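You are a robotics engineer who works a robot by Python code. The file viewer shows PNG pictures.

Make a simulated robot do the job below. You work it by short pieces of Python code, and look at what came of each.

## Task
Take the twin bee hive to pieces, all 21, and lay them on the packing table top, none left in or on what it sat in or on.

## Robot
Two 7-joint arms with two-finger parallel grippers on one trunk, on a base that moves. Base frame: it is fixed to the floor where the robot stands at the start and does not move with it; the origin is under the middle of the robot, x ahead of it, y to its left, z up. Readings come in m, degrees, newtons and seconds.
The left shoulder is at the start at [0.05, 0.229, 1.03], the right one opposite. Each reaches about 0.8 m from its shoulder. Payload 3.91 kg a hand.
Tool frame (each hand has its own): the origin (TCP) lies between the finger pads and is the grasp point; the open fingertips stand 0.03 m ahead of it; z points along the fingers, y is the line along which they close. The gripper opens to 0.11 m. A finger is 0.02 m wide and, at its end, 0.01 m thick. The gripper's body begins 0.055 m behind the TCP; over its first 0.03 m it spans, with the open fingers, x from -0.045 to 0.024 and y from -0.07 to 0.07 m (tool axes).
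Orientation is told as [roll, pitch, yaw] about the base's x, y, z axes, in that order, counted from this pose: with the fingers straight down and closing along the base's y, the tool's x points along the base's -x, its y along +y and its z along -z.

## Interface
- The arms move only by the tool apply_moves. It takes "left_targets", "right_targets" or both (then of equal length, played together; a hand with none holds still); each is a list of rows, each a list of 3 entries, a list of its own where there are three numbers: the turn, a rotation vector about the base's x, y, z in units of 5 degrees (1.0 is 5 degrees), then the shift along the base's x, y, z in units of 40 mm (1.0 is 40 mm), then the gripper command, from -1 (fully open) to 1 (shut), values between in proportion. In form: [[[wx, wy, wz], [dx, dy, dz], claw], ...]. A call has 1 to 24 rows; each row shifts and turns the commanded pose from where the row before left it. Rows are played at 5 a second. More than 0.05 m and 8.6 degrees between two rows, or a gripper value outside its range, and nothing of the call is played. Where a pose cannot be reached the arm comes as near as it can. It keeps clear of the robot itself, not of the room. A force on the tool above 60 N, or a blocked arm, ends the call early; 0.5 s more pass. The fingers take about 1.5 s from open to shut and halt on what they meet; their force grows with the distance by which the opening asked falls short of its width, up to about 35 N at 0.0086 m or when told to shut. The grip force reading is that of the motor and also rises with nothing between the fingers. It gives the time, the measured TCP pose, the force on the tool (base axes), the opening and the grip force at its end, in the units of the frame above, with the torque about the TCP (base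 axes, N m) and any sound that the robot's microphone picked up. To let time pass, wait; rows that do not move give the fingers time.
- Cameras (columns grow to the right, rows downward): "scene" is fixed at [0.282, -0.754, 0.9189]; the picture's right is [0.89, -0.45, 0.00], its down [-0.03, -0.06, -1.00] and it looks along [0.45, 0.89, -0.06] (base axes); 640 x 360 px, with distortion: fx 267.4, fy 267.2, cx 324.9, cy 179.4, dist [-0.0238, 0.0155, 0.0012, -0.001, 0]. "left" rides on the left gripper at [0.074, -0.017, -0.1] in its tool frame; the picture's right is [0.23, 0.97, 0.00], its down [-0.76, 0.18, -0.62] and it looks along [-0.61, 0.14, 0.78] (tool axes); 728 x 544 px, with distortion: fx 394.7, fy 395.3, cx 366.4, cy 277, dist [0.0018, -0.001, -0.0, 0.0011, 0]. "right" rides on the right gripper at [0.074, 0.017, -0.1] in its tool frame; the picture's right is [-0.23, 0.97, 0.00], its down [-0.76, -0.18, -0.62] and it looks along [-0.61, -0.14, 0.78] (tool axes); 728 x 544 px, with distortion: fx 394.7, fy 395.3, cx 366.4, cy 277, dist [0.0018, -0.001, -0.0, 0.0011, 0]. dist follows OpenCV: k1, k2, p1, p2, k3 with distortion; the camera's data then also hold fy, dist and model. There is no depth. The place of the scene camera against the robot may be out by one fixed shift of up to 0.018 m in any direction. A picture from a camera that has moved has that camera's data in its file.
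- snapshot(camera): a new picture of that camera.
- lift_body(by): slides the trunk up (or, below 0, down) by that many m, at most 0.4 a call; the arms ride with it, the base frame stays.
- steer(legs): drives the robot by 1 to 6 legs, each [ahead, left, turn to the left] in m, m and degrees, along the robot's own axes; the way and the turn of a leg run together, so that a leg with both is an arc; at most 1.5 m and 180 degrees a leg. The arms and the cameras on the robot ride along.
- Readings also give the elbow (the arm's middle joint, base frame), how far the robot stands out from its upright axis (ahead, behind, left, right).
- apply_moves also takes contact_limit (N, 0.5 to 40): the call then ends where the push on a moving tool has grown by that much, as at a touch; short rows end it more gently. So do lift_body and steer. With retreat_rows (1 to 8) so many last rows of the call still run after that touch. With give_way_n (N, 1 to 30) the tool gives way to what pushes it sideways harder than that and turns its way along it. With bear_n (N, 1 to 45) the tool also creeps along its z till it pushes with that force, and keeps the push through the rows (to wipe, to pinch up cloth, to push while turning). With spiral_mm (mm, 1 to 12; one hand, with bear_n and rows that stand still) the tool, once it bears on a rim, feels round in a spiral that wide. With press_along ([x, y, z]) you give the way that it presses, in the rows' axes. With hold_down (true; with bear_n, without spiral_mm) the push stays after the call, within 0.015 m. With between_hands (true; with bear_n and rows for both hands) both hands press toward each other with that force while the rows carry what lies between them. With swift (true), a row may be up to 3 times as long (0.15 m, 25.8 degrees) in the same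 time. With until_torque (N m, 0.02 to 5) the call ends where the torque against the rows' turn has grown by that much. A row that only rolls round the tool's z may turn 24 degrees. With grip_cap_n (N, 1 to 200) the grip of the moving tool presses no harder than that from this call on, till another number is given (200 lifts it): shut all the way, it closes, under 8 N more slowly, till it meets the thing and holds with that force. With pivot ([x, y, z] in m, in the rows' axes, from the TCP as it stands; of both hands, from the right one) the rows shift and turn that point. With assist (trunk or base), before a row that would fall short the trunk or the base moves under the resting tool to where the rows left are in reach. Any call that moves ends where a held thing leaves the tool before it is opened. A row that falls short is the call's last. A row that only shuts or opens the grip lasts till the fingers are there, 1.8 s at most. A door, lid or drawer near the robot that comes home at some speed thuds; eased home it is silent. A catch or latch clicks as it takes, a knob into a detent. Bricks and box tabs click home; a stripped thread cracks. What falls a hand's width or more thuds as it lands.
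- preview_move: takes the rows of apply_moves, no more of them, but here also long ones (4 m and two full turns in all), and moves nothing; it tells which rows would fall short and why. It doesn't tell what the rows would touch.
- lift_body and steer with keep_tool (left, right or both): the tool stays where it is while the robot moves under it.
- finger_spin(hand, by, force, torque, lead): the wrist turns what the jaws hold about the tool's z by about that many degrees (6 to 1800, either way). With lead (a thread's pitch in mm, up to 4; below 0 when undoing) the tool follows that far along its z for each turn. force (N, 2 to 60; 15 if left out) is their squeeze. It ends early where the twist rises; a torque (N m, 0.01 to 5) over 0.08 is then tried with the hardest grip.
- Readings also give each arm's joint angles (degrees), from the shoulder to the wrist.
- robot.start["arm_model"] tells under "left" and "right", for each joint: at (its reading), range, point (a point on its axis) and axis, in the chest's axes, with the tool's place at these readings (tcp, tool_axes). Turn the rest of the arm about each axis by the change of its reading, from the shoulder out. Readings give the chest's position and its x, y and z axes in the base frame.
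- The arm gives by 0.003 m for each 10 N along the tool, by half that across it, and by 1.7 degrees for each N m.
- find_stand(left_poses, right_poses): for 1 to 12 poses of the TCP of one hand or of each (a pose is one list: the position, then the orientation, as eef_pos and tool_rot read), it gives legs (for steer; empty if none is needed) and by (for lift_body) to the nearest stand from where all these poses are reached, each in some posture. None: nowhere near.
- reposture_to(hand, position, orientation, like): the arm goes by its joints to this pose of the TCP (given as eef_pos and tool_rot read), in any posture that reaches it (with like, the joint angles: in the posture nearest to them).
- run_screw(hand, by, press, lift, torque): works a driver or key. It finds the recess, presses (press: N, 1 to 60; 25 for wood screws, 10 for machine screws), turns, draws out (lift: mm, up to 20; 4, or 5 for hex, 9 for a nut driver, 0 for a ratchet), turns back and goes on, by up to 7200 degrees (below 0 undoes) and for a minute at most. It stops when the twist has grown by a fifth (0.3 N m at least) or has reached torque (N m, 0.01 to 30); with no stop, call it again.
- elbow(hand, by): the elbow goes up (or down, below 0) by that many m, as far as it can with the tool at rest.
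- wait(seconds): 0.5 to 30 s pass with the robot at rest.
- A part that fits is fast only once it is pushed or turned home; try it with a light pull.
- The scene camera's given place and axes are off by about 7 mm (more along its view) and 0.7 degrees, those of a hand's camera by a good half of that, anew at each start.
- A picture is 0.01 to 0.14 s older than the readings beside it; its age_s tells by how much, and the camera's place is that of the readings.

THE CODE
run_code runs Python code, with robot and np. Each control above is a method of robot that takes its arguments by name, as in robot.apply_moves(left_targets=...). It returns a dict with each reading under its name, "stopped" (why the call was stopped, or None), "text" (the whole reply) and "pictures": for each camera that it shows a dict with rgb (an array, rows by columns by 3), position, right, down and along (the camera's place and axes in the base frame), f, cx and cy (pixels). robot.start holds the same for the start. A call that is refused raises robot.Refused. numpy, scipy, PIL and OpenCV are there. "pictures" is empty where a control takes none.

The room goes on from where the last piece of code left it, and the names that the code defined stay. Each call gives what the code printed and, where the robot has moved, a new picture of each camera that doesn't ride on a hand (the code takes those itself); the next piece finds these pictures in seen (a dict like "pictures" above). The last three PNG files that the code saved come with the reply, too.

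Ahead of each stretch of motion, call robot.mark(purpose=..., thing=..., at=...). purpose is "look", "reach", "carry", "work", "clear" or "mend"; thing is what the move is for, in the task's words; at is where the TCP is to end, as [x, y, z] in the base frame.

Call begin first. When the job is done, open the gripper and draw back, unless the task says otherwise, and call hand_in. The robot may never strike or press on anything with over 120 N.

Request:
begin()

```text
The code runs in /workdir/runs/start0.
time: 0.0
left_eef_pos: [0.4114, 0.249, 1.1985]
left_tool_rot: [0.0, 0.0, 0.1]
left_wrist_force: [-0.3, -0.1, 0.1]
left_torque: [-0.01, 0.0, 0.01]
left_opening: 0.11
left_finger_force: 0.2
left_joint angles: [148.8, 36.5, -114.1, 74.7, -48.7, 115.2, -142.4]
left_elbow: [0.194, 0.4001, 1.2462]
right_eef_pos: [0.4045, -0.0978, 1.2041]
right_tool_rot: [0.1, 0.0, -0.2]
right_wrist_force: [-0.3, 0.6, 0.7]
right_torque: [-0.01, -0.01, -0.01]
right_opening: 0.11
right_finger_force: 0.1
right_joint angles: [139.0, 19.3, -95.7, 69.1, -48.5, 115.2, -123.0]
right_elbow: [0.2498, -0.3143, 1.2535]
trunk travel left (down, up): [-0.25, 0.253]
robot x, y, heading: [0.0036, 0.0022, 0.1]
stands out: [0.459, 0.295, 0.471, 0.379]
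chest position: [-0.0003, -0.0016, 1.0307]
chest axes: [[1.0, 0.0, 0.0], [0.0, 1.0, 0.0], [0.0, 0.0, 1.0]]
at 0 s; pictures: scene
```

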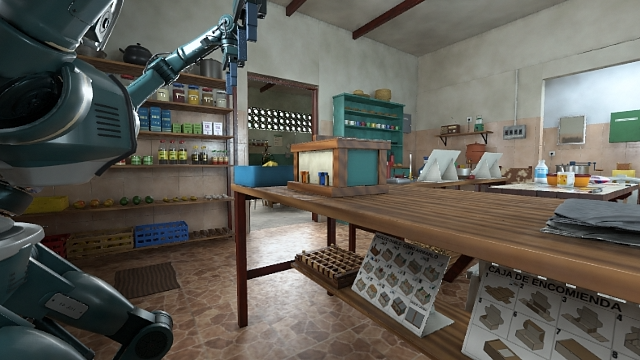

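```python
from PIL import Image
import cv2
print(robot.start.keys())
print(robot.start['text'])
print(robot.start['arm_model'])
P={}
for c in ['scene','left','right']:
    r=robot.snapshot(camera=c)
    p=r['pictures'][c]; P[c]=p
    print(c,{k:v for k,v in p.items() if k!='rgb'})
Image.fromarray(P['left']['rgb']).save('l.png');Image.fromarray(P['right']['rgb']).save('r.png')
Image.fromarray(P['scene']['rgb']).crop((220,100,460,235)).resize((1440,810),Image.LANCZOS).save('s.png')
```

```text
dict_keys(['stopped', 'text', 'time', 'left_eef_pos', 'left_tool_rot', 'left_wrist_force', 'left_torque', 'left_opening', 'left_finger_force', 'left_joint angles', 'left_elbow', 'right_eef_pos', 'right_tool_rot', 'right_wrist_force', 'right_torque', 'right_opening', 'right_finger_force', 'right_joint angles', 'right_elbow', 'trunk travel left (down, up)', 'robot x, y, heading', 'stands out', 'chest position', 'chest axes', 'pictures', 'arm_model'])
time: 0.0
left_eef_pos: [0.4114, 0.249, 1.1985]
left_tool_rot: [0.0, 0.0, 0.1]
left_wrist_force: [-0.3, -0.1, 0.1]
left_torque: [-0.01, 0.0, 0.01]
left_opening: 0.11
left_finger_force: 0.2
left_joint angles: [148.8, 36.5, -114.1, 74.7, -48.7, 115.2, -142.4]
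left_elbow: [0.194, 0.4001, 1.2462]
right_eef_pos: [0.4045, -0.0978, 1.2041]
right_tool_rot: [0.1, 0.0, -0.2]
right_wrist_force: [-0.3, 0.6, 0.7]
right_torque: [-0.01, -0.01, -0.01]
right_opening: 0.11
right_finger_force: 0.1
right_joint angles: [139.0, 19.3, -95.7, 69.1, -48.5, 115.2, -123.0]
right_elbow: [0.2498, -0.3143, 1.2535]
trunk travel left (down, up): [-0.25, 0.253]
robot x, y, heading: [0.0036, 0.0022, 0.1]
stands out: [0.459, 0.295, 0.471, 0.379]
chest position: [-0.0003, -0.0016, 1.0307]
chest axes: [[1.0, 0.0, 0.0], [0.0, 1.0, 0.0], [0.0, 0.0, 1.0]]
{'left': {'at': [148.83, 36.5, -114.08, 74.74, -48.71, 115.16, -142.38], 'range': [[-66.0, 170.0], [-23.0, 147.0], [-147.0, 147.0], [2.0, 144.0], [-164.0, 164.0], [-115.0, 115.0], [-172.0, 172.0]], 'point': [[0.05, 0.1646, 0.0], [0.05, 0.229, 0.0], [0.0887, 0.2843, 0.064], [0.1916, 0.3987, 0.2183], [0.2652, 0.3611, 0.2711], [0.4116, 0.2486, 0.3579], [0.4116, 0.2486, 0.3029]], 'axis': [[0.0, -1.0, 0.0], [-0.8556, 0.0, 0.5176], [-0.4161, -0.5948, -0.6878], [0.6555, 0.328, -0.6802], [-0.7175, 0.5515, -0.4255], [0.6095, 0.7928, -0.0003], [-0.0001, 0.0005, 1.0]], 'slides': [False, False, False, False, False, False, False], 'tcp': [0.4116, 0.2485, 0.1679], 'tool_axes': [[-1.0, -0.0012, -0.0001], [-0.0012, 1.0, -0.0005], [0.0001, -0.0005, -1.0]]}, 'right': {'at': [139.04, 19.31, -95.73, 69.06, -48.47, 115.16, -122.95], 'range': [[-66.0, 170.0], [-23.0, 147.0], [-147.0, 147.0], [2.0, 144.0], [-164.0, 164.0], [-115.0, 115.0], [-172.0, 172.0]], 'point': [[0.05, -0.1646, 0.0], [0.05, -0.229, 0.0], [0.1075, -0.2598, 0.0663], [0.2476, -0.3127, 0.2246], [0.3044, -0.2528, 0.2774], [0.405, -0.098, 0.3643], [0.405, -0.098, 0.3093]], 'axis': [[0.0, -1.0, 0.0], [0.7551, 0.0, -0.6556], [0.6187, -0.3307, 0.7126], [-0.7297, 0.0942, 0.6772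], [0.493, 0.7588, 0.4257], [-0.8385, 0.5449, -0.0003], [0.0006, 0.0003, -1.0]], 'slides': [False, False, False, False, False, False, False], 'tcp': [0.4051, -0.0979, 0.1743], 'tool_axes': [[-1.0, 0.0011, -0.0006], [0.0011, 1.0, 0.0003], [0.0006, 0.0003, -1.0]]}}
scene {'position': array([ 0.282 , -0.754 ,  0.9189]), 'right': array([ 0.8919, -0.4521,  0.    ]), 'down': array([-0.0292, -0.0576, -0.9979]), 'along': array([ 0.4512,  0.8901, -0.0646]), 'f': 267.4, 'cx': 324.9, 'cy': 179.4, 'fy': 267.2, 'dist': array([-0.0238,  0.0155,  0.0012, -0.001 ,  0.    ]), 'model': 'radial', 'age_s': 0.041}
left {'position': array([0.3372, 0.2305, 1.2979]), 'right': array([-2.280e-01,  9.737e-01,  4.000e-04]), 'down': array([0.7615, 0.1781, 0.6231]), 'along': array([ 0.6067,  0.1424, -0.7821]), 'f': 394.7, 'cx': 366.4, 'cy': 277.0, 'fy': 395.3, 'dist': array([ 0.0018, -0.001 , -0.    ,  0.0011,  0.    ]), 'model': 'radial', 'age_s': 0.024}
right {'position': array([ 0.3314, -0.0808,  1.3056]), 'right': array([0.2295, 0.9733, 0.0014]), 'down': array([ 0.7599, -0.18  ,  0.6247]), 'along': array([ 0.6083, -0.1423, -0.7809]), 'f': 394.7, 'cx': 366.4, 'cy': 277.0, 'fy': 395.3, 'dist': array([ 0.0018, -0.001 , -0.    ,  0.0011,  0.    ]), 'model': 'radial', 'age_s': 0.024}
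at 0 s; pictures: l.png, r.png, s.png
```

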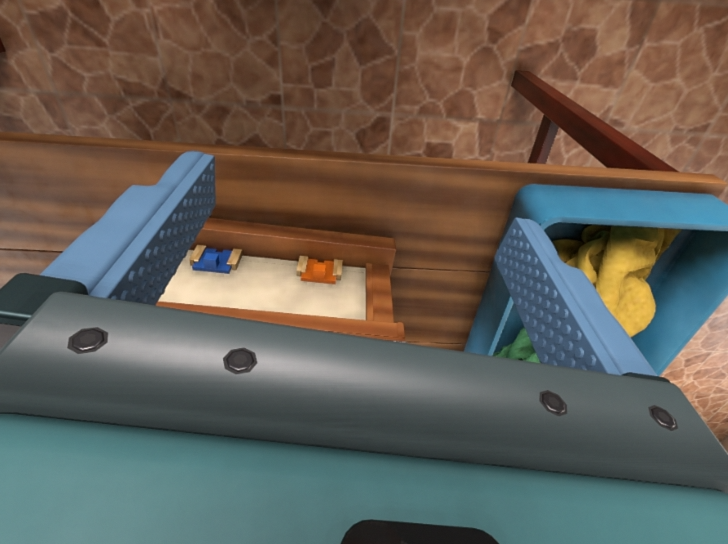

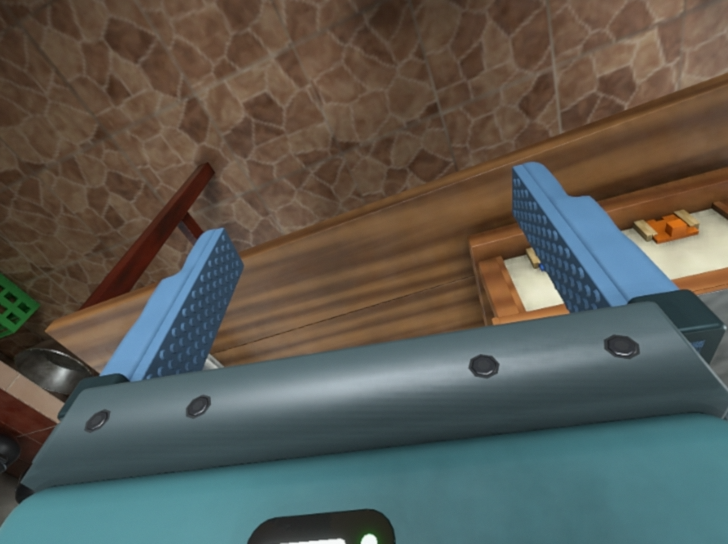

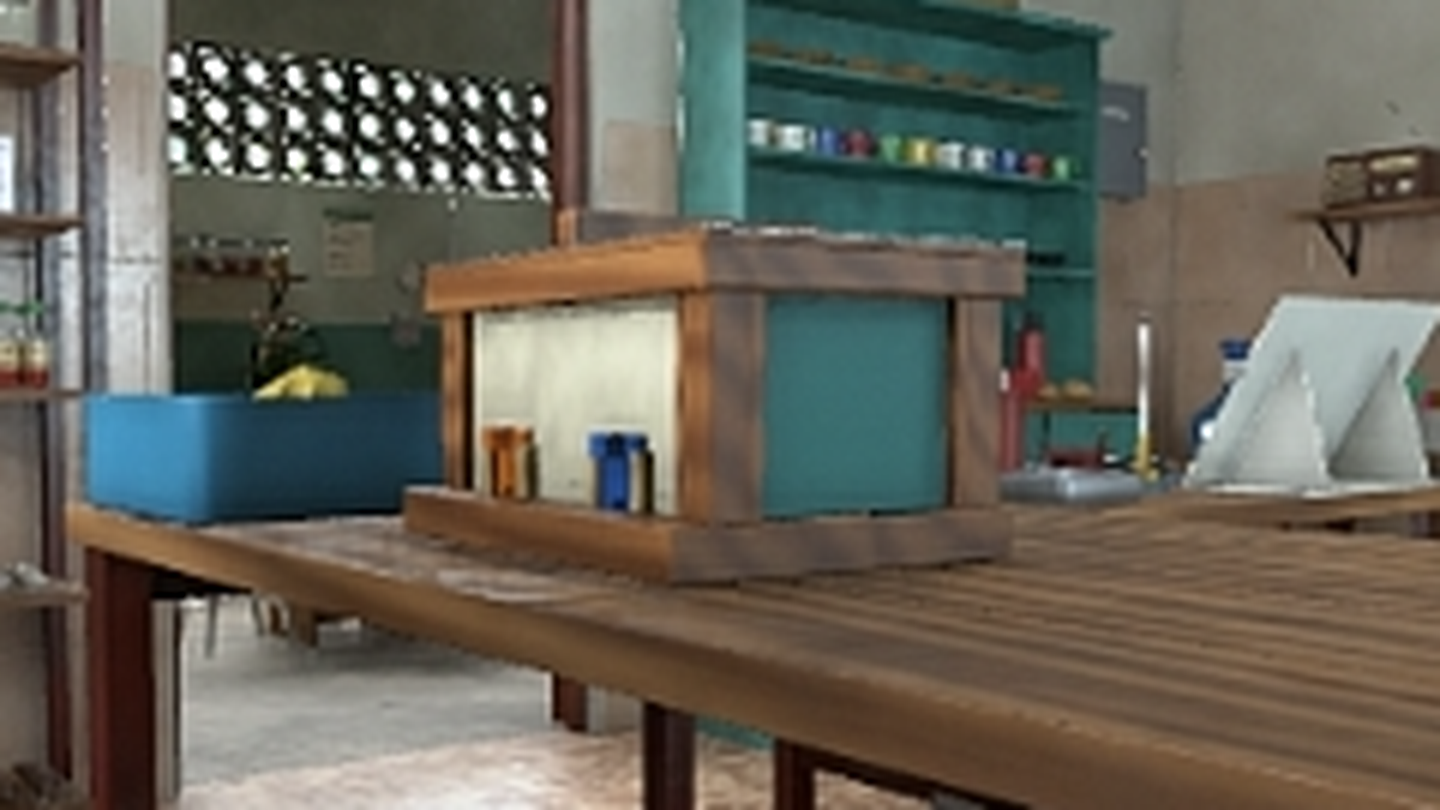

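```python
from scipy.spatial.transform import Rotation as Rot
def K(p): return np.array([[p['f'],0,p['cx']],[0,p.get('fy',p['f']),p['cy']],[0,0,1.]])
def RC(p):
    M=np.array([p['right'],p['down'],p['along']],float)
    u,s,vt=np.linalg.svd(M); return u@vt
def ray(p,uv):
    n=cv2.undistortPoints(np.array([[uv]],float),K(p),np.array(p['dist'],float))[0,0]
    d=RC(p).T@np.array([n[0],n[1],1.]); return np.array(p['position'],float),d/np.linalg.norm(d)
def onz(p,uv,z):
    o,d=ray(p,uv); return o+d*(z-o[2])/d[2]
def onplane(p,uv,pt,n):
    o,d=ray(p,uv); n=np.array(n,float); return o+d*((np.array(pt)-o)@n)/(d@n)
def proj(p,X):
    X=np.atleast_2d(np.array(X,float)); Xc=(X-p['position'])@RC(p).T
    uv,_=cv2.projectPoints(Xc,np.zeros(3),np.zeros(3),K(p),np.array(p['dist'],float)); return uv[:,0,:]
def tri(*obs):
    A=np.zeros((3,3));b=np.zeros(3)
    for p,uv in obs:
        o,d=ray(p,uv); M=np.eye(3)-np.outer(d,d); A+=M;b+=M@o
    X=np.linalg.solve(A,b)
    return X.round(4),[np.round(proj(p,X)[0]-uv,1) for p,uv in obs]
def crop(p,box,s,name,grid=True):
    from PIL import ImageDraw
    im=Image.fromarray(p['rgb']).crop(box).resize((int((box[2]-box[0])*s),int((box[3]-box[1])*s)),Image.BICUBIC)
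    if grid:
        d=ImageDraw.Draw(im); st=10 if s>=5 else (20 if s>=2.5 else 50)
        for x in range((box[0]//st+1)*st,box[2],st):
            X=(x+0.5-box[0])*s; d.line([X,0,X,8],fill='yellow'); d.text((X+2,8),str(x),fill='yellow')
            for y in range((box[1]//st+1)*st,box[3],st):
                Y=(y+0.5-box[1])*s; d.ellipse([X-1,Y-1,X+1,Y+1],fill='magenta')
        for y in range((box[1]//st+1)*st,box[3],st):
            Y=(y+0.5-box[1])*s; d.line([0,Y,8,Y],fill='yellow'); d.text((10,Y-5),str(y),fill='yellow')
    im.save(name)
P0=dict(P)
crop(P0['scene'],(225,120,405,215),8,'s.png')
crop(P0['left'],(150,200,420,350),5,'l.png')
crop(P0['right'],(450,160,728,340),5,'r.png')
```

```text
at 0 s; pictures: s.png, l.png, r.png
```

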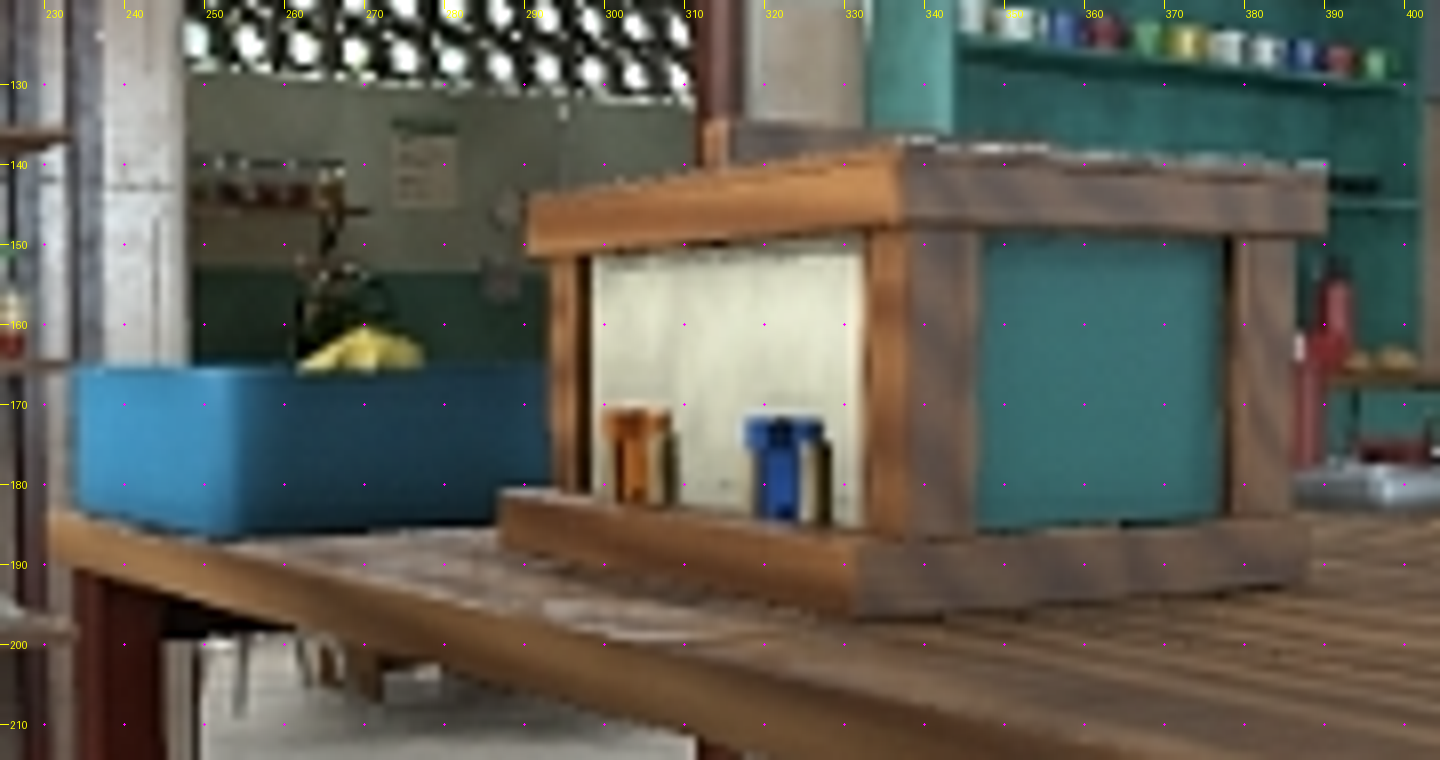

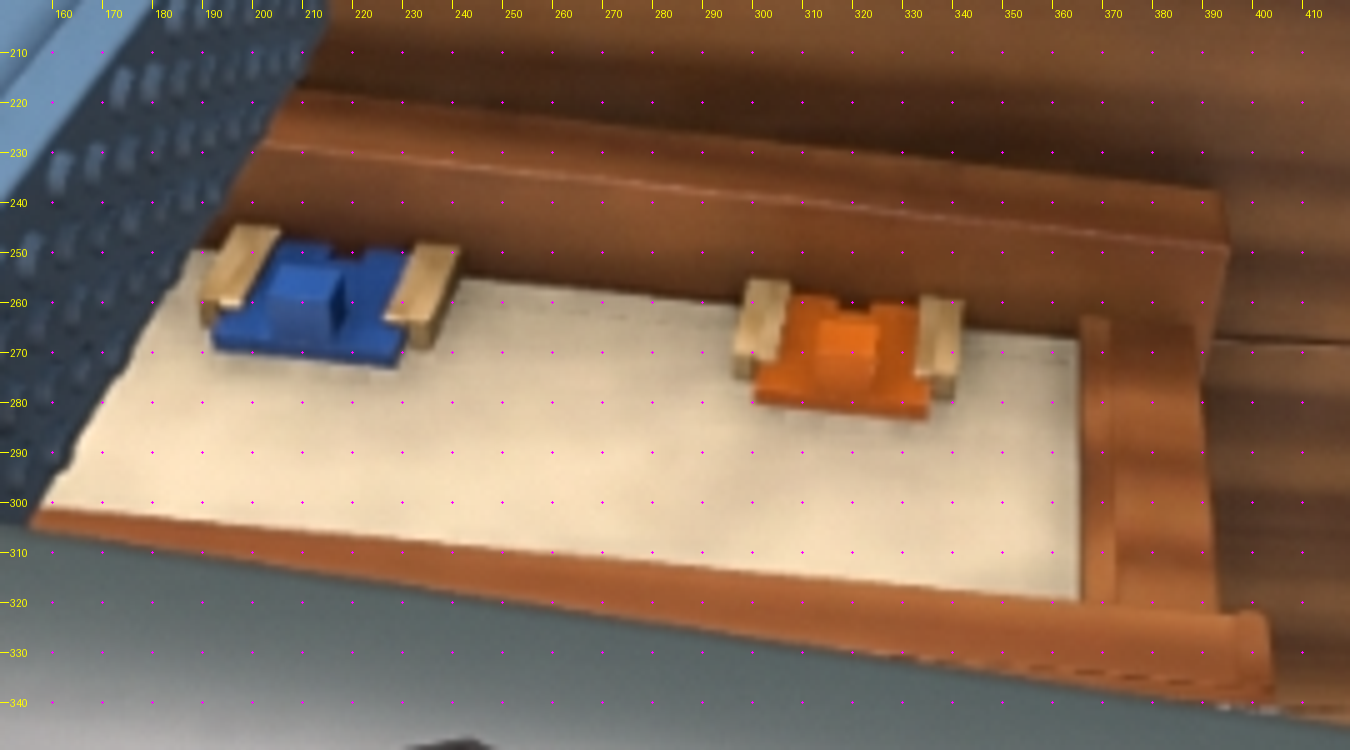

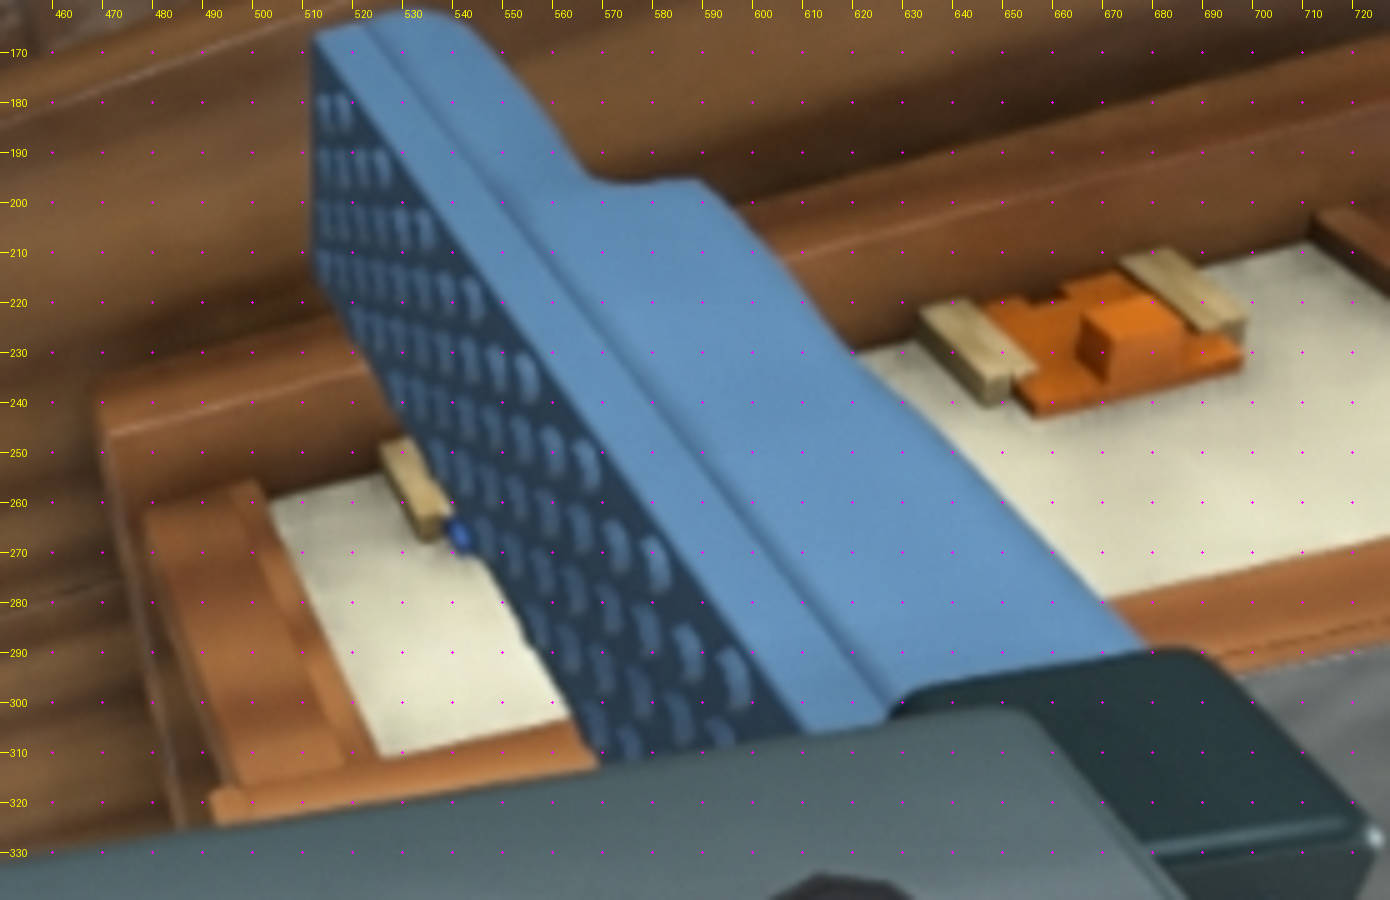

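```python
S,L,R=P0['scene'],P0['left'],P0['right']
print('orange top front -y corner',tri((L,(300.5,277.5)),(R,(656,240))))
print('orange top front +y corner',tri((L,(335,281)),(R,(698,229))))
print('orange knob top front -y',tri((L,(313,270.5)),(R,(671.5,227))))
print('orange knob top front +y',tri((L,(325,271.5)),(R,(686,223.5))))
print('guide top',tri((L,(296.5,271.5)),(R,(647,235))))
print('cream bottom +y',tri((L,(365.5,267.5)),(R,(711,208))))
print('base top front +y',tri((L,(395,248.5)),(S,(287,181))))
print('base bot front +y',tri((L,(393,238)),(S,(287,187.5))))
print('base top front -y',tri((R,(471.5,246)),(S,(331.5,187))))
print('base bot front -y',tri((R,(469,237)),(S,(331.5,196.7))))
print('lid bot front +y',tri((L,(402,322)),(S,(290.5,151.5))))
print('lid top front +y',tri((L,(404,339)),(S,(290.5,144))))
print('lid bot front -y',tri((R,(492,318)),(S,(337,148))))
crop(S,(300,120,640,360),4,'s.png')
```

```text
orange top front -y corner (array([0.6904, 0.2196, 0.8746]), [array([-0.4,  1.9]), array([-0.4, -2. ])])
orange top front +y corner (array([0.6843, 0.2669, 0.8758]), [array([-0.3,  1.6]), array([-0.3, -1.8])])
orange knob top front -y (array([0.6743, 0.2346, 0.8745]), [array([-0.4,  1.8]), array([-0.3, -1.9])])
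orange knob top front +y (array([0.6724, 0.2507, 0.8748]), [array([-0.4,  2. ]), array([-0.4, -2.1])])
guide top (array([0.6872, 0.2126, 0.8662]), [array([-0.3,  1.4]), array([-0.3, -1.5])])
cream bottom +y (array([0.6873, 0.3104, 0.8309]), [array([-0.6,  2.7]), array([-0.4, -3. ])])
base top front +y (array([0.6471, 0.3416, 0.834 ]), [array([-2.6,  5.3]), array([-1.7,  1. ])])
base bot front +y (array([0.6468, 0.3403, 0.8065]), [array([-2.3,  4.8]), array([-1.6,  0.9])])
base top front -y (array([ 0.6797, -0.0082,  0.838 ]), [array([-0.6,  2.7]), array([-1.1,  0.6])])
base bot front -y (array([ 0.6829, -0.0054,  0.8074]), [array([-0.3,  1.5]), array([-0.6,  0.4])])
lid bot front +y (array([0.6675, 0.3489, 0.9599]), [array([-2.9,  5.9]), array([-1.5,  1.1])])
lid top front +y (array([0.6663, 0.3479, 0.9908]), [array([-3.7,  7.5]), array([-1.7,  1.4])])
lid bot front -y (array([ 0.6997, -0.0103,  0.962 ]), [array([-0.5,  2.1]), array([-0.6,  0.5])])
at 0 s; pictures: s.png
```

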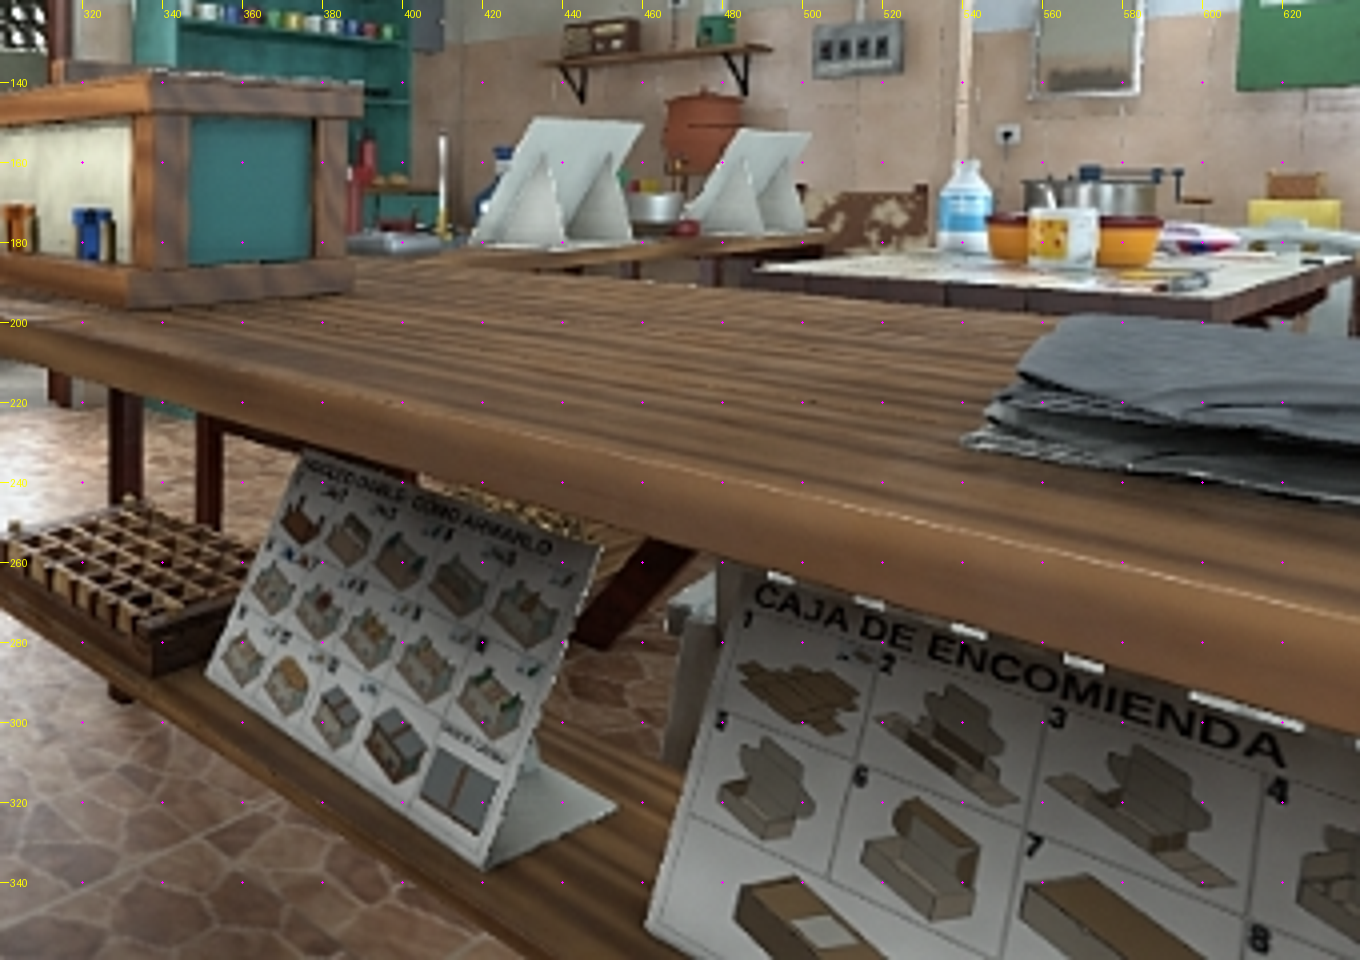

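```python
ims=[robot.snapshot(camera='scene')['pictures']['scene']['rgb'].astype(float) for i in range(8)]
avg=np.mean(ims,0)
src=np.float32([[375,232],[450,255.5],[420.5,336.5],[351,288]])
dst=np.float32([[0,0],[1400,0],[1400,1000],[0,1000]])
Hm=cv2.getPerspectiveTransform(src,dst)
w=cv2.warpPerspective(avg.astype(np.float32),Hm,(1400,1000),flags=cv2.INTER_CUBIC)
g=cv2.GaussianBlur(w,(0,0),150).mean(2,keepdims=True)
Image.fromarray(np.clip(w/g*160,0,255).astype(np.uint8)).save('card.png')
```

```text
at 0 s; pictures: card.png
```

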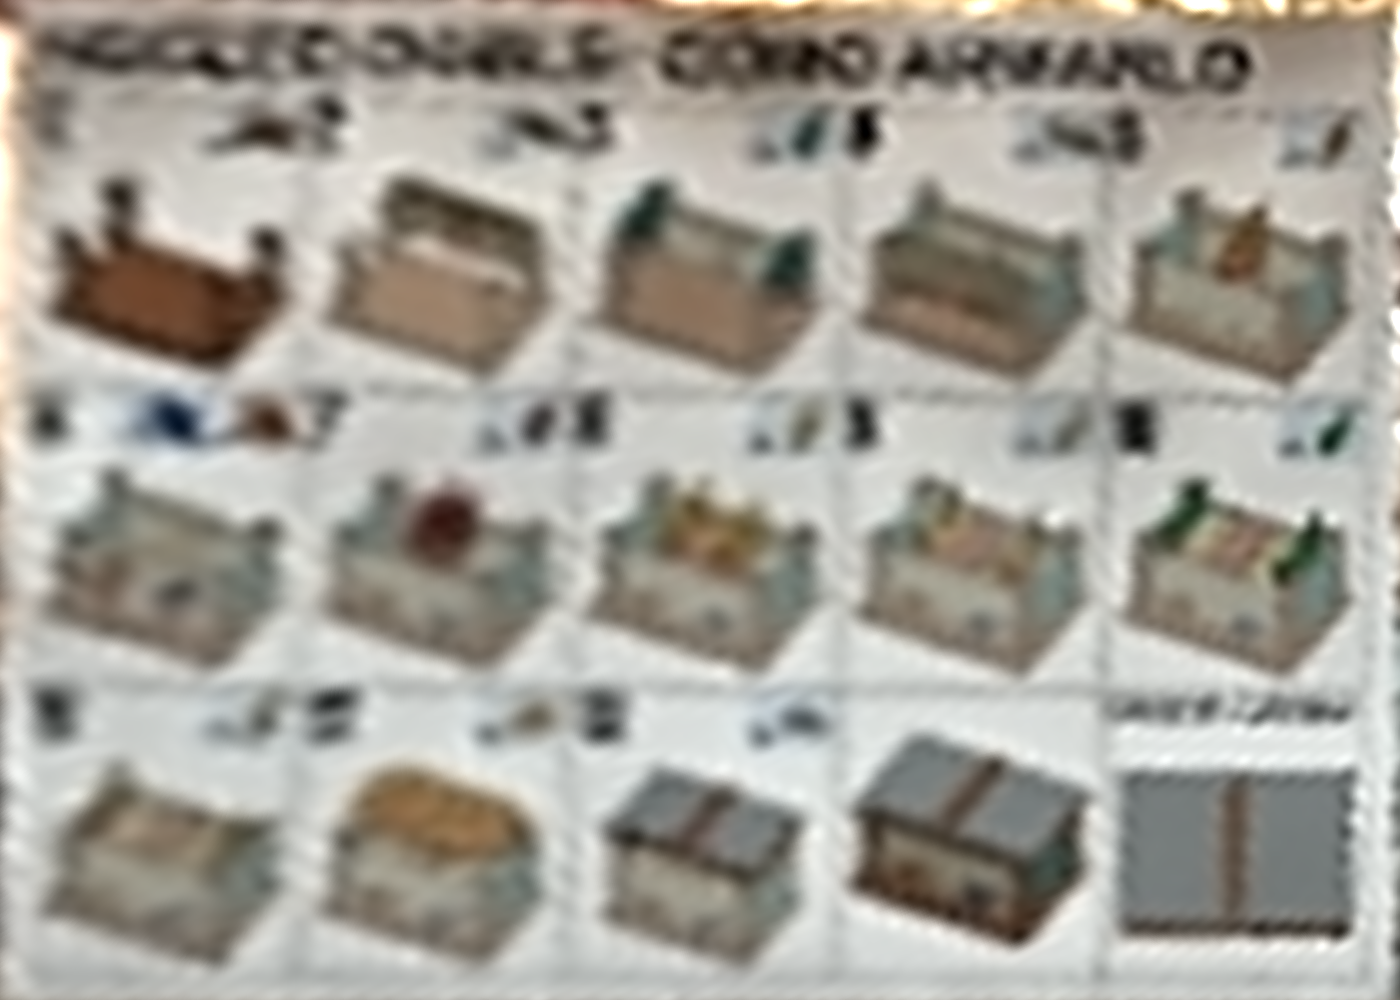

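```python
zt=0.805
for uv in [(48,328),(240,262),(400,212),(500,178),(727,92),(222,366),(205,358)]: print('R',uv,onz(R,uv,zt).round(3))
for uv in [(0,140),(300,156),(500,168),(724,184),(727,200)]: print('L',uv,onz(L,uv,zt).round(3))
for uv in [(231,183.5),(320,202),(400,220),(500,243),(639,275),(400,184),(450,188),(500,193),(560,198),(540,230),(600,240),(639,245),(254,186.5),(234,183),(331.5,196.7),(388,192.5),(287,187.5)]: print('S',uv,onz(S,uv,zt).round(3))
print(tri((S,(231,183.5)),(L,(724,184))))
Image.fromarray(R['rgb'][::-1,::-1]).resize((1456,1088),Image.BICUBIC).save('r.png')
Image.fromarray(avg.astype(np.uint8)).resize((1920,1080),Image.BICUBIC).save('s.png')
```

```text
R (48, 328) [ 0.703 -0.761  0.805]
R (240, 262) [ 0.646 -0.359  0.805]
R (400, 212) [ 0.616 -0.098  0.805]
R (500, 178) [0.596 0.043 0.805]
R (727, 92) [0.548 0.306 0.805]
R (222, 366) [ 0.875 -0.502  0.805]
R (205, 358) [ 0.845 -0.523  0.805]
L (0, 140) [ 0.611 -0.177  0.805]
L (300, 156) [0.546 0.192 0.805]
L (500, 168) [0.503 0.449 0.805]
L (724, 184) [0.455 0.751 0.805]
L (727, 200) [0.474 0.773 0.805]
S (231, 183.5) [0.478 0.742 0.805]
S (320, 202) [ 0.613 -0.071  0.805]
S (400, 220) [ 0.649 -0.357  0.805]
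S (500, 243) [ 0.67  -0.537  0.805]
S (639, 275) [ 0.686 -0.663  0.805]
S (400, 184) [1.26  0.308 0.805]
S (450, 188) [1.308 0.042 0.805]
S (500, 193) [ 1.309 -0.173  0.805]
S (560, 198) [ 1.339 -0.342  0.805]
S (540, 230) [ 0.806 -0.525  0.805]
S (600, 240) [ 0.818 -0.595  0.805]
S (639, 245) [ 0.834 -0.628  0.805]
S (254, 186.5) [0.549 0.508 0.805]
S (234, 183) [0.497 0.771 0.805]
S (331.5, 196.7) [0.698 0.018 0.805]
S (388, 192.5) [0.945 0.029 0.805]
S (287, 187.5) [0.671 0.39  0.805]
(array([0.4674, 0.7527, 0.8031]), [array([-2.3,  0.3]), array([-6.7,  7.7])])
at 0 s; pictures: r.png, s.png
```

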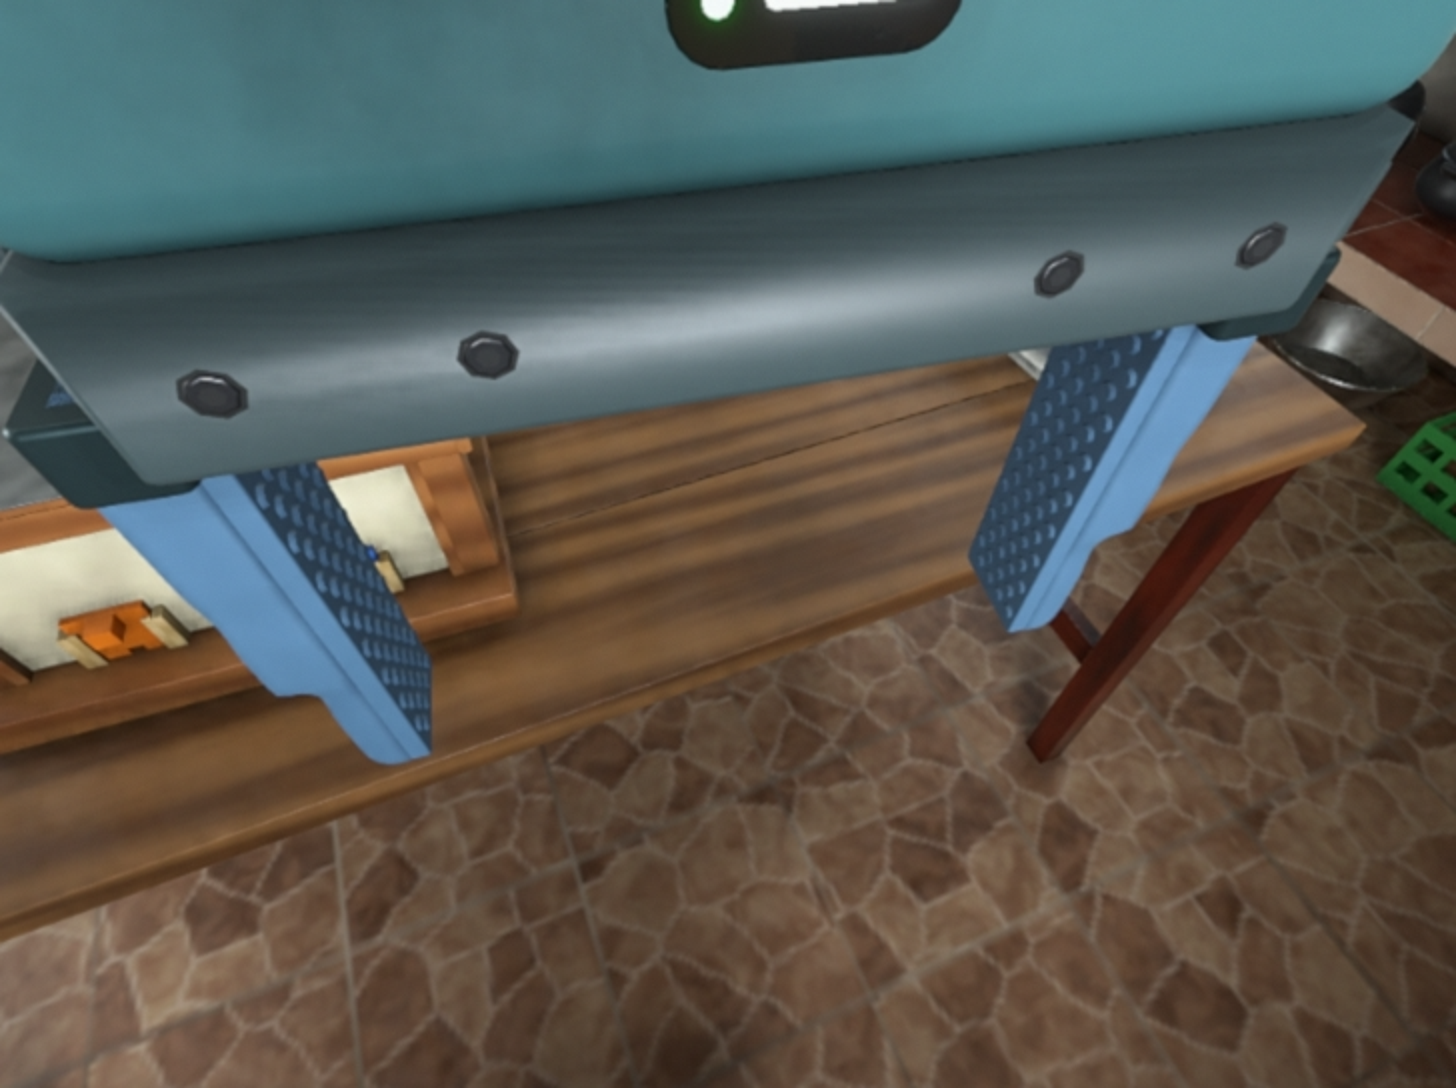

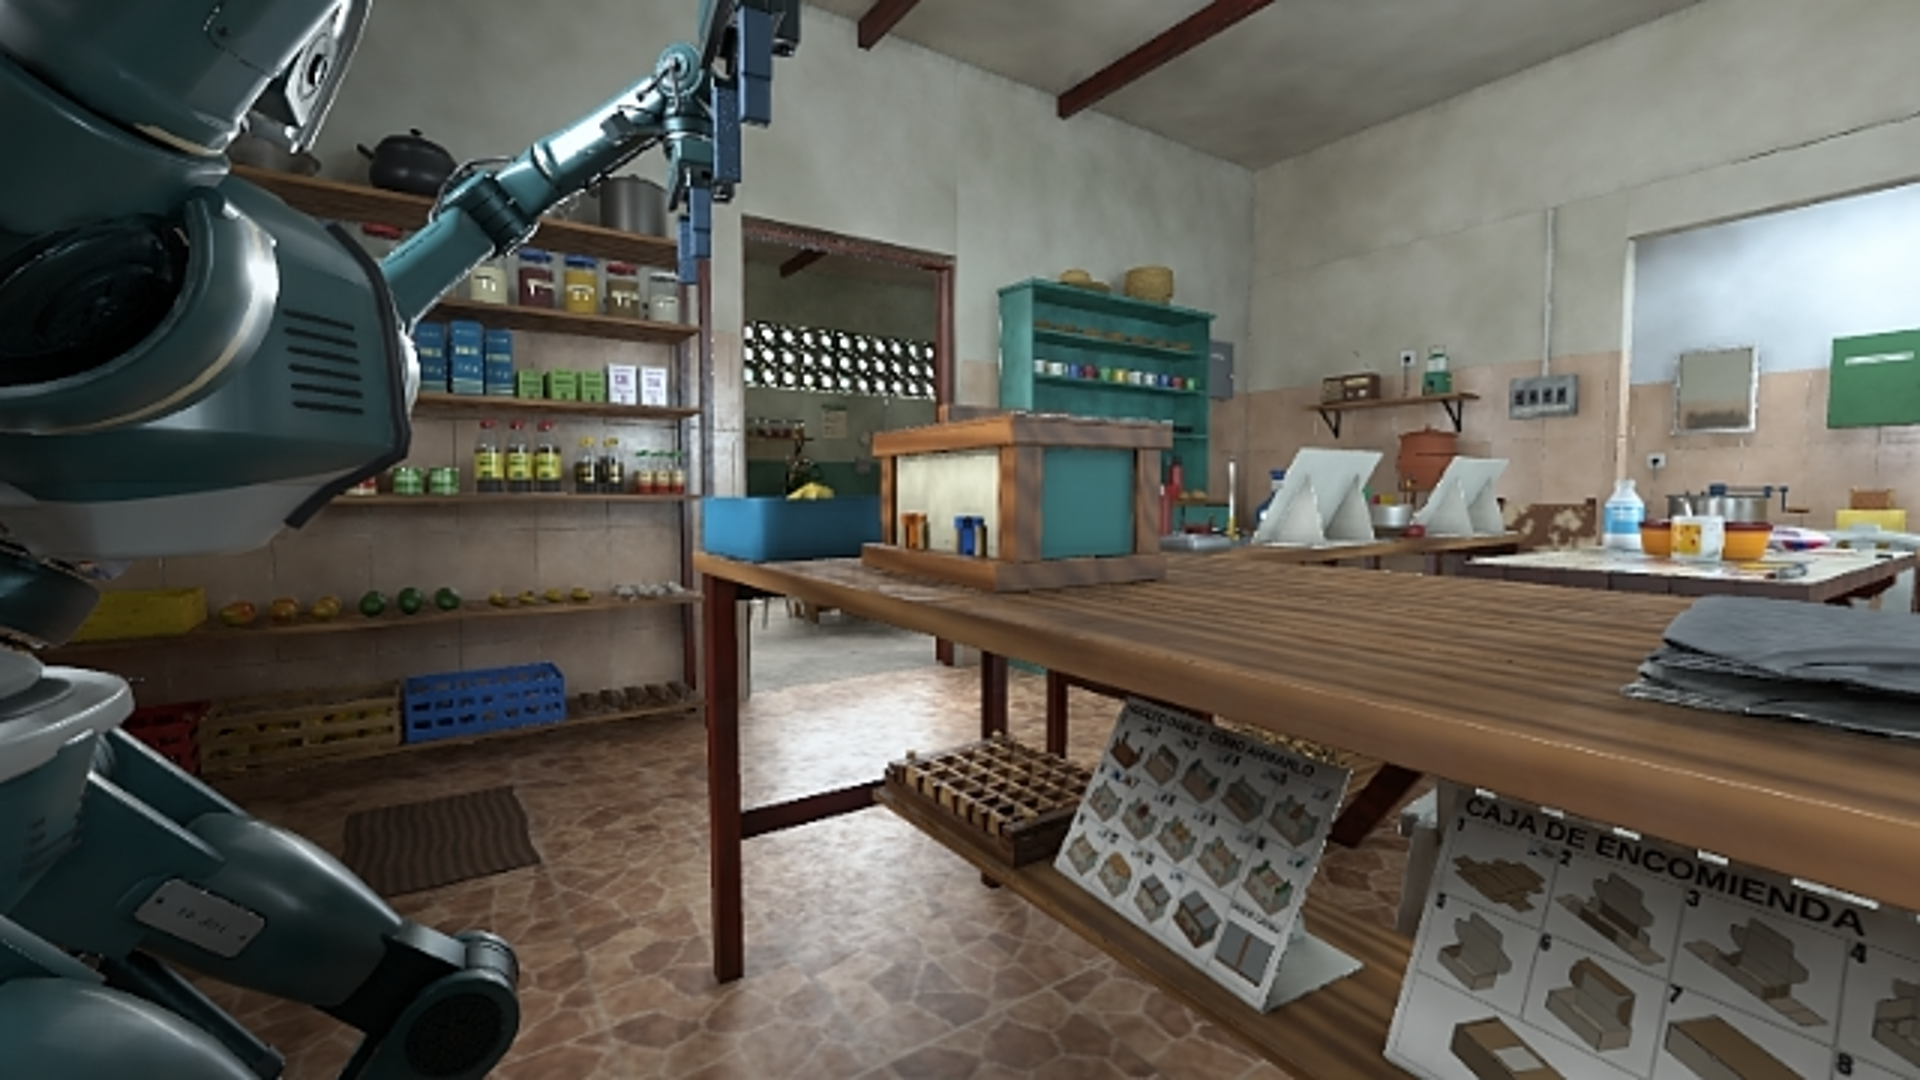

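```python
for nm,uv,y in [('knee front',(173,325),-0.05),('knee front',(173,325),0.05),('chest front',(137,145),0.0),('chest front',(137,145),-0.1),('chest bot',(85,184),-0.08),('waist front',(43,232),0.0),('waist front',(43,232),-0.05),('thigh top',(70,272),-0.05),('thigh top',(130,305),-0.05),('head',(123,10),0)]:
    print(nm,onplane(S,uv,[0,y,0],[0,1,0]).round(3))
leg=onz(S,(243,327),0);print('leg foot',leg)
print('bar',onplane(S,(247,271),[0,0.70,0],[0,1,0]), onplane(S,(293,262),[0,0.72,0],[0,1,0]))
for z in (0.3,0.35,0.4):
    print(z,[onz(S,uv,z).round(3) for uv in [(292,265),(350,305),(440,359),(351,288),(420.5,336.5)]])
print(onz(L,(520,72),0),onz(R,(208,165),0))
for i in range(1):
    print(robot.find_stand(right_poses=[[0.80,0.17,1.0,0,0,6],[0.80,0.17,1.1,0,0,6],[1.0,-0.25,0.85,0,0,9]]))
```

```text
knee front [ 0.235 -0.05   0.534]
knee front [0.229 0.05  0.479]
chest front [0.173 0.    0.959]
chest front [ 0.188 -0.1    0.954]
chest bot [ 0.098 -0.08   0.877]
waist front [0.005 0.    0.774]
waist front [ 0.024 -0.05   0.784]
thigh top [ 0.059 -0.05   0.697]
thigh top [ 0.154 -0.05   0.603]
head [0.158 0.    1.26 ]
leg foot [0.52095153 0.72820043 0.        ]
bar [0.54423052 0.7        0.3278943 ] [0.81621401 0.72       0.32468488]
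0.3 [array([0.816, 0.738, 0.3  ]), array([0.885, 0.195, 0.3  ]), array([ 0.967, -0.207,  0.3  ]), array([0.974, 0.326, 0.3  ]), array([ 0.996, -0.099,  0.3  ])]
0.35 [array([0.773, 0.617, 0.35 ]), array([0.837, 0.118, 0.35 ]), array([ 0.912, -0.251,  0.35 ]), array([0.918, 0.239, 0.35 ]), array([ 0.938, -0.152,  0.35 ])]
0.4 [array([0.73 , 0.497, 0.4  ]), array([0.788, 0.041, 0.4  ]), array([ 0.856, -0.295,  0.4  ]), array([0.862, 0.152, 0.4  ]), array([ 0.881, -0.205,  0.4  ])]
[0.48266371 0.73346866 0.        ] [ 0.7409432  -0.73778565  0.        ]
{'stopped': None, 'text': 'legs: [[0.375, 0.075, 0.0], [0.0, 0.0, 30.0]]\nby: 0.0', 'legs': [[0.375, 0.075, 0.0], [0.0, 0.0, 30.0]], 'by': 0.0, 'pictures': {}}
at 0 s; pictures: scene
```

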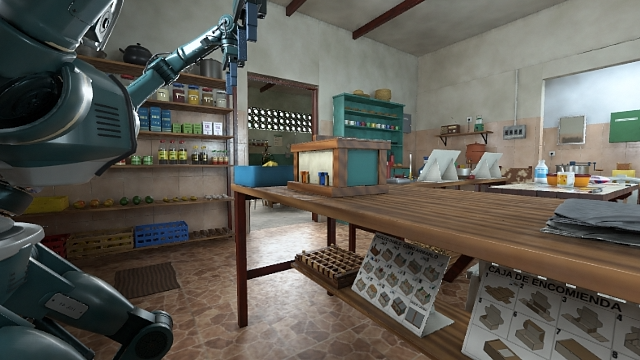

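```python
from scipy.spatial.transform import Slerp
from scipy.optimize import least_squares
R0=np.diag([-1.,1,-1])
def rpy2R(r): return Rot.from_euler('xyz',r,degrees=True).as_matrix()@R0
def R2rpy(M): return Rot.from_matrix(M@R0.T).as_euler('xyz',degrees=True)
def Rax(a,deg):
    a=np.array(a,float); return Rot.from_rotvec(a/np.linalg.norm(a)*np.radians(deg)).as_matrix()
def Rz(d): return Rax([0,0,1],d)
def Ry(d): return Rax([0,1,0],d)
def Rx(d): return Rax([1,0,0],d)
AM=robot.start['arm_model']
def _rod(a,t):
    Kx=np.array([[0,-a[2],a[1]],[a[2],0,-a[0]],[-a[1],a[0],0]]); return np.eye(3)+np.sin(t)*Kx+(1-np.cos(t))*Kx@Kx
_AX={h:[np.array(a)/np.linalg.norm(a) for a in AM[h]['axis']] for h in AM}
_PT={h:np.array(AM[h]['point']) for h in AM}
def fk(h,q,full=False):
    m=AM[h]; M=np.eye(3); t=np.zeros(3); pts=[];axs=[]
    for i in range(7):
        a=_AX[h][i]; p=_PT[h][i]
        pts.append(M@p+t); axs.append(M@a)
        Ri=_rod(a,np.radians(q[i]-m['at'][i])); t=M@(p-Ri@p)+t; M=M@Ri
    pos=M@np.array(m['tcp'])+t; Rt=M@np.array(m['tool_axes']).T
    return (pos,Rt,np.array(pts),np.array(axs)) if full else (pos,Rt)
def ik(h,pos,Rt,q0,it=60,mid=0.02):
    q=np.array(q0,float); rg=np.array(AM[h]['range']); lo,hi=rg[:,0]+2,rg[:,1]-2
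    for k in range(it):
        p,Rr,pts,axs=fk(h,q,True)
        e=np.r_[pos-p,0.25*Rot.from_matrix(Rt@Rr.T).as_rotvec()]
        J=np.vstack([np.cross(axs,p-pts).T,0.25*axs.T])
        x=(q-(lo+hi)/2)/((hi-lo)/2)
        W=np.ones(7)
        for rep in range(3):
            Jw=J*W; Ji=Jw.T@np.linalg.inv(Jw@Jw.T+1e-4*np.eye(6))
            dq=Ji@e+(np.diag(W)-Ji@Jw)@(-mid*x**5*(1 if k<it-10 else 0)*5)
            bad=((q>=hi)&(dq>0))|((q<=lo)&(dq<0))
            if not bad.any(): break
            W[bad]=0
        n=np.abs(dq).max()
        if n>0.3: dq*=0.3/n
        q=np.clip(q+np.degrees(dq),lo,hi)
    p,Rr=fk(h,q)
    return q,np.linalg.norm(pos-p),np.degrees(np.linalg.norm(Rot.from_matrix(Rt@Rr.T).as_rotvec()))
ST=dict(robot.start)
p,Rr,pts,axs=fk('right',ST['right_joint angles'],True);print(p+ST['chest position'],R2rpy(Rr),pts)
print(np.linalg.norm(pts[3]-pts[1]),np.linalg.norm(pts[5]-pts[3]),np.linalg.norm(p-pts[5]))
p,Rr,pts,axs=fk('right',[0]*7,True);print(p,Rr.round(2),pts.round(3),axs.round(2))
TH=9.4
RT=Rz(TH); OT=np.array([0.59,0,0])
def T2W(u,v,z): return OT+RT@np.array([u,v,z],float)
def W2T(X): return (np.array(X)-OT)@RT
def chk(h,u,v,z,Rt_T,ru,rv,cz,q0=None):
    pos=np.array([u-ru,v-rv,z-cz]); best=None
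    for q in ([q0] if q0 is not None else [[60,30,-60,70,-30,60,-90],[40,30,-30,80,0,30,0],[60,30,-60,70,30,-60,90]]):
        r=ik(h,pos,Rt_T,q)
        if best is None or r[1]+r[2]*0.004<best[1]+best[2]*0.004-1e-3: best=r
    return best[0].round(0),round(best[1],3),round(best[2],1)
for cz in (1.1,1.2,1.28):
    print(cz)
    for h,u,v,z,M in [('left',0.225,0.145,1.0,R0),('left',0.225,0.145,1.12,R0),('right',0.225,0.145,0.95,R0),('right',0.225,0.145,1.12,R0),('left',0.54,0.15,0.86,Ry(-40)@R0),('right',0.54,-0.3,0.86,Ry(-65)@Rz(90)@R0),('right',0.54,-0.3,0.86,Ry(-65)@Rz(-90)@R0)]:
        print(h,u,v,z,chk(h,u,v,z,M,-0.22,0.03,cz))
```

```text
[ 0.40472583 -0.09947187  1.20471912] [-0.04931029 -0.00152292  0.02924088] [[ 0.05       -0.1646      0.        ]
 [ 0.05       -0.229       0.        ]
 [ 0.1075498  -0.25978468  0.0662639 ]
 [ 0.24775867 -0.3126468   0.22448014]
 [ 0.30453227 -0.25267553  0.2772276 ]
 [ 0.40503481 -0.09775142  0.36401914]
 [ 0.4050033  -0.09781526  0.30901918]]
0.3106390363635018 0.3006442076687163 0.19000005263915337
[ 0.05004926 -0.22898454 -0.79996712] [[-1. -0. -0.]
 [-0.  1. -0.]
 [ 0. -0. -1.]] [[ 0.05  -0.165  0.   ]
 [ 0.05  -0.229  0.   ]
 [ 0.05  -0.229 -0.093]
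 [ 0.07  -0.229 -0.31 ]
 [ 0.05  -0.229 -0.406]
 [ 0.05  -0.229 -0.61 ]
 [ 0.05  -0.229 -0.665]] [[ 0. -1.  0.]
 [-1.  0.  0.]
 [-0. -0. -1.]
 [-0. -1.  0.]
 [-0. -0. -1.]
 [-0. -1.  0.]
 [-0. -0. -1.]]
1.1
left 0.225 0.145 1.0 (array([ 109.,   33.,  -97.,  101.,  -74.,   90., -114.]), np.float64(0.0), np.float64(0.0))
left 0.225 0.145 1.12 (array([ 124.,   29.,  -98.,   89.,  -61.,   99., -119.]), np.float64(0.0), np.float64(0.0))
right 0.225 0.145 0.95 (array([ 101.,   -7.,  -97.,   69.,  -76.,   86., -105.]), np.float64(0.0), np.float64(0.0))
right 0.225 0.145 1.12 (array([ 121.,  -12.,  -95.,   53.,  -59.,   99., -114.]), np.float64(0.0), np.float64(0.0))
left 0.54 0.15 0.86 (array([  83.,    1., -100.,   24., -105.,   44., -147.]), np.float64(0.0), np.float64(0.0))
right 0.54 -0.3 0.86 (array([ 61.,  32., -60.,  50.,  32., -23., -56.]), np.float64(0.0), np.float64(0.0))
right 0.54 -0.3 0.86 (array([  65.,   34.,  -70.,   50., -148.,   21.,  -47.]), np.float64(0.0), np.float64(0.0))
1.2
left 0.225 0.145 1.0 (array([  95.,   34.,  -98.,  103.,  -87.,   84., -111.]), np.float64(0.0), np.float64(0.0))
left 0.225 0.145 1.12 (array([ 111.,   33.,  -97.,   99.,  -72.,   91., -114.]), np.float64(0.0), np.float64(0.0))
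right 0.225 0.145 0.95 (array([  88.,   -8.,  -99.,   68.,  -89.,   81., -104.]), np.float64(0.0), np.float64(0.0))
right 0.225 0.145 1.12 (array([ 110.,   -8.,  -96.,   65.,  -68.,   90., -108.]), np.float64(0.0), np.float64(0.0))
left 0.54 0.15 0.86 (array([ 69.,  -9., -15.,   5.,  -1., -35.,  19.]), np.float64(0.017), np.float64(0.5))
right 0.54 -0.3 0.86 (array([ 61.,  20., -72.,  23.,  43.,  -3., -60.]), np.float64(0.0), np.float64(0.0))
right 0.54 -0.3 0.86 (array([  58.,   19.,  -58.,   23., -126.,    5.,  -84.]), np.float64(0.0), np.float64(0.0))
1.28
left 0.225 0.145 1.0 (array([  84.,   33.,  -99.,  101.,  -97.,   79., -111.]), np.float64(0.0), np.float64(0.0))
left 0.225 0.145 1.12 (array([ 101.,   34.,  -98.,  103.,  -82.,   86., -112.]), np.float64(0.0), np.float64(0.0))
right 0.225 0.145 0.95 (array([  77.,   -9., -100.,   63.,  -98.,   77., -106.]), np.float64(0.0), np.float64(0.0))
right 0.225 0.145 1.12 (array([ 100.,   -7.,  -98.,   69.,  -78.,   85., -105.]), np.float64(0.0), np.float64(0.0))
left 0.54 0.15 0.86 (array([ 63.,  -9.,  14.,   4., -27., -27.,  15.]), np.float64(0.048), np.float64(1.6))
right 0.54 -0.3 0.86 (array([ 52.,   7.,   5.,  11., -84.,   8.,  -9.]), np.float64(0.036), np.float64(0.3))
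right 0.54 -0.3 0.86 (array([  52.,   10.,   -8.,   13.,  -90.,    7., -170.]), np.float64(0.032), np.float64(1.8))
at 0 s; pictures: none, as the robot has not moved
```

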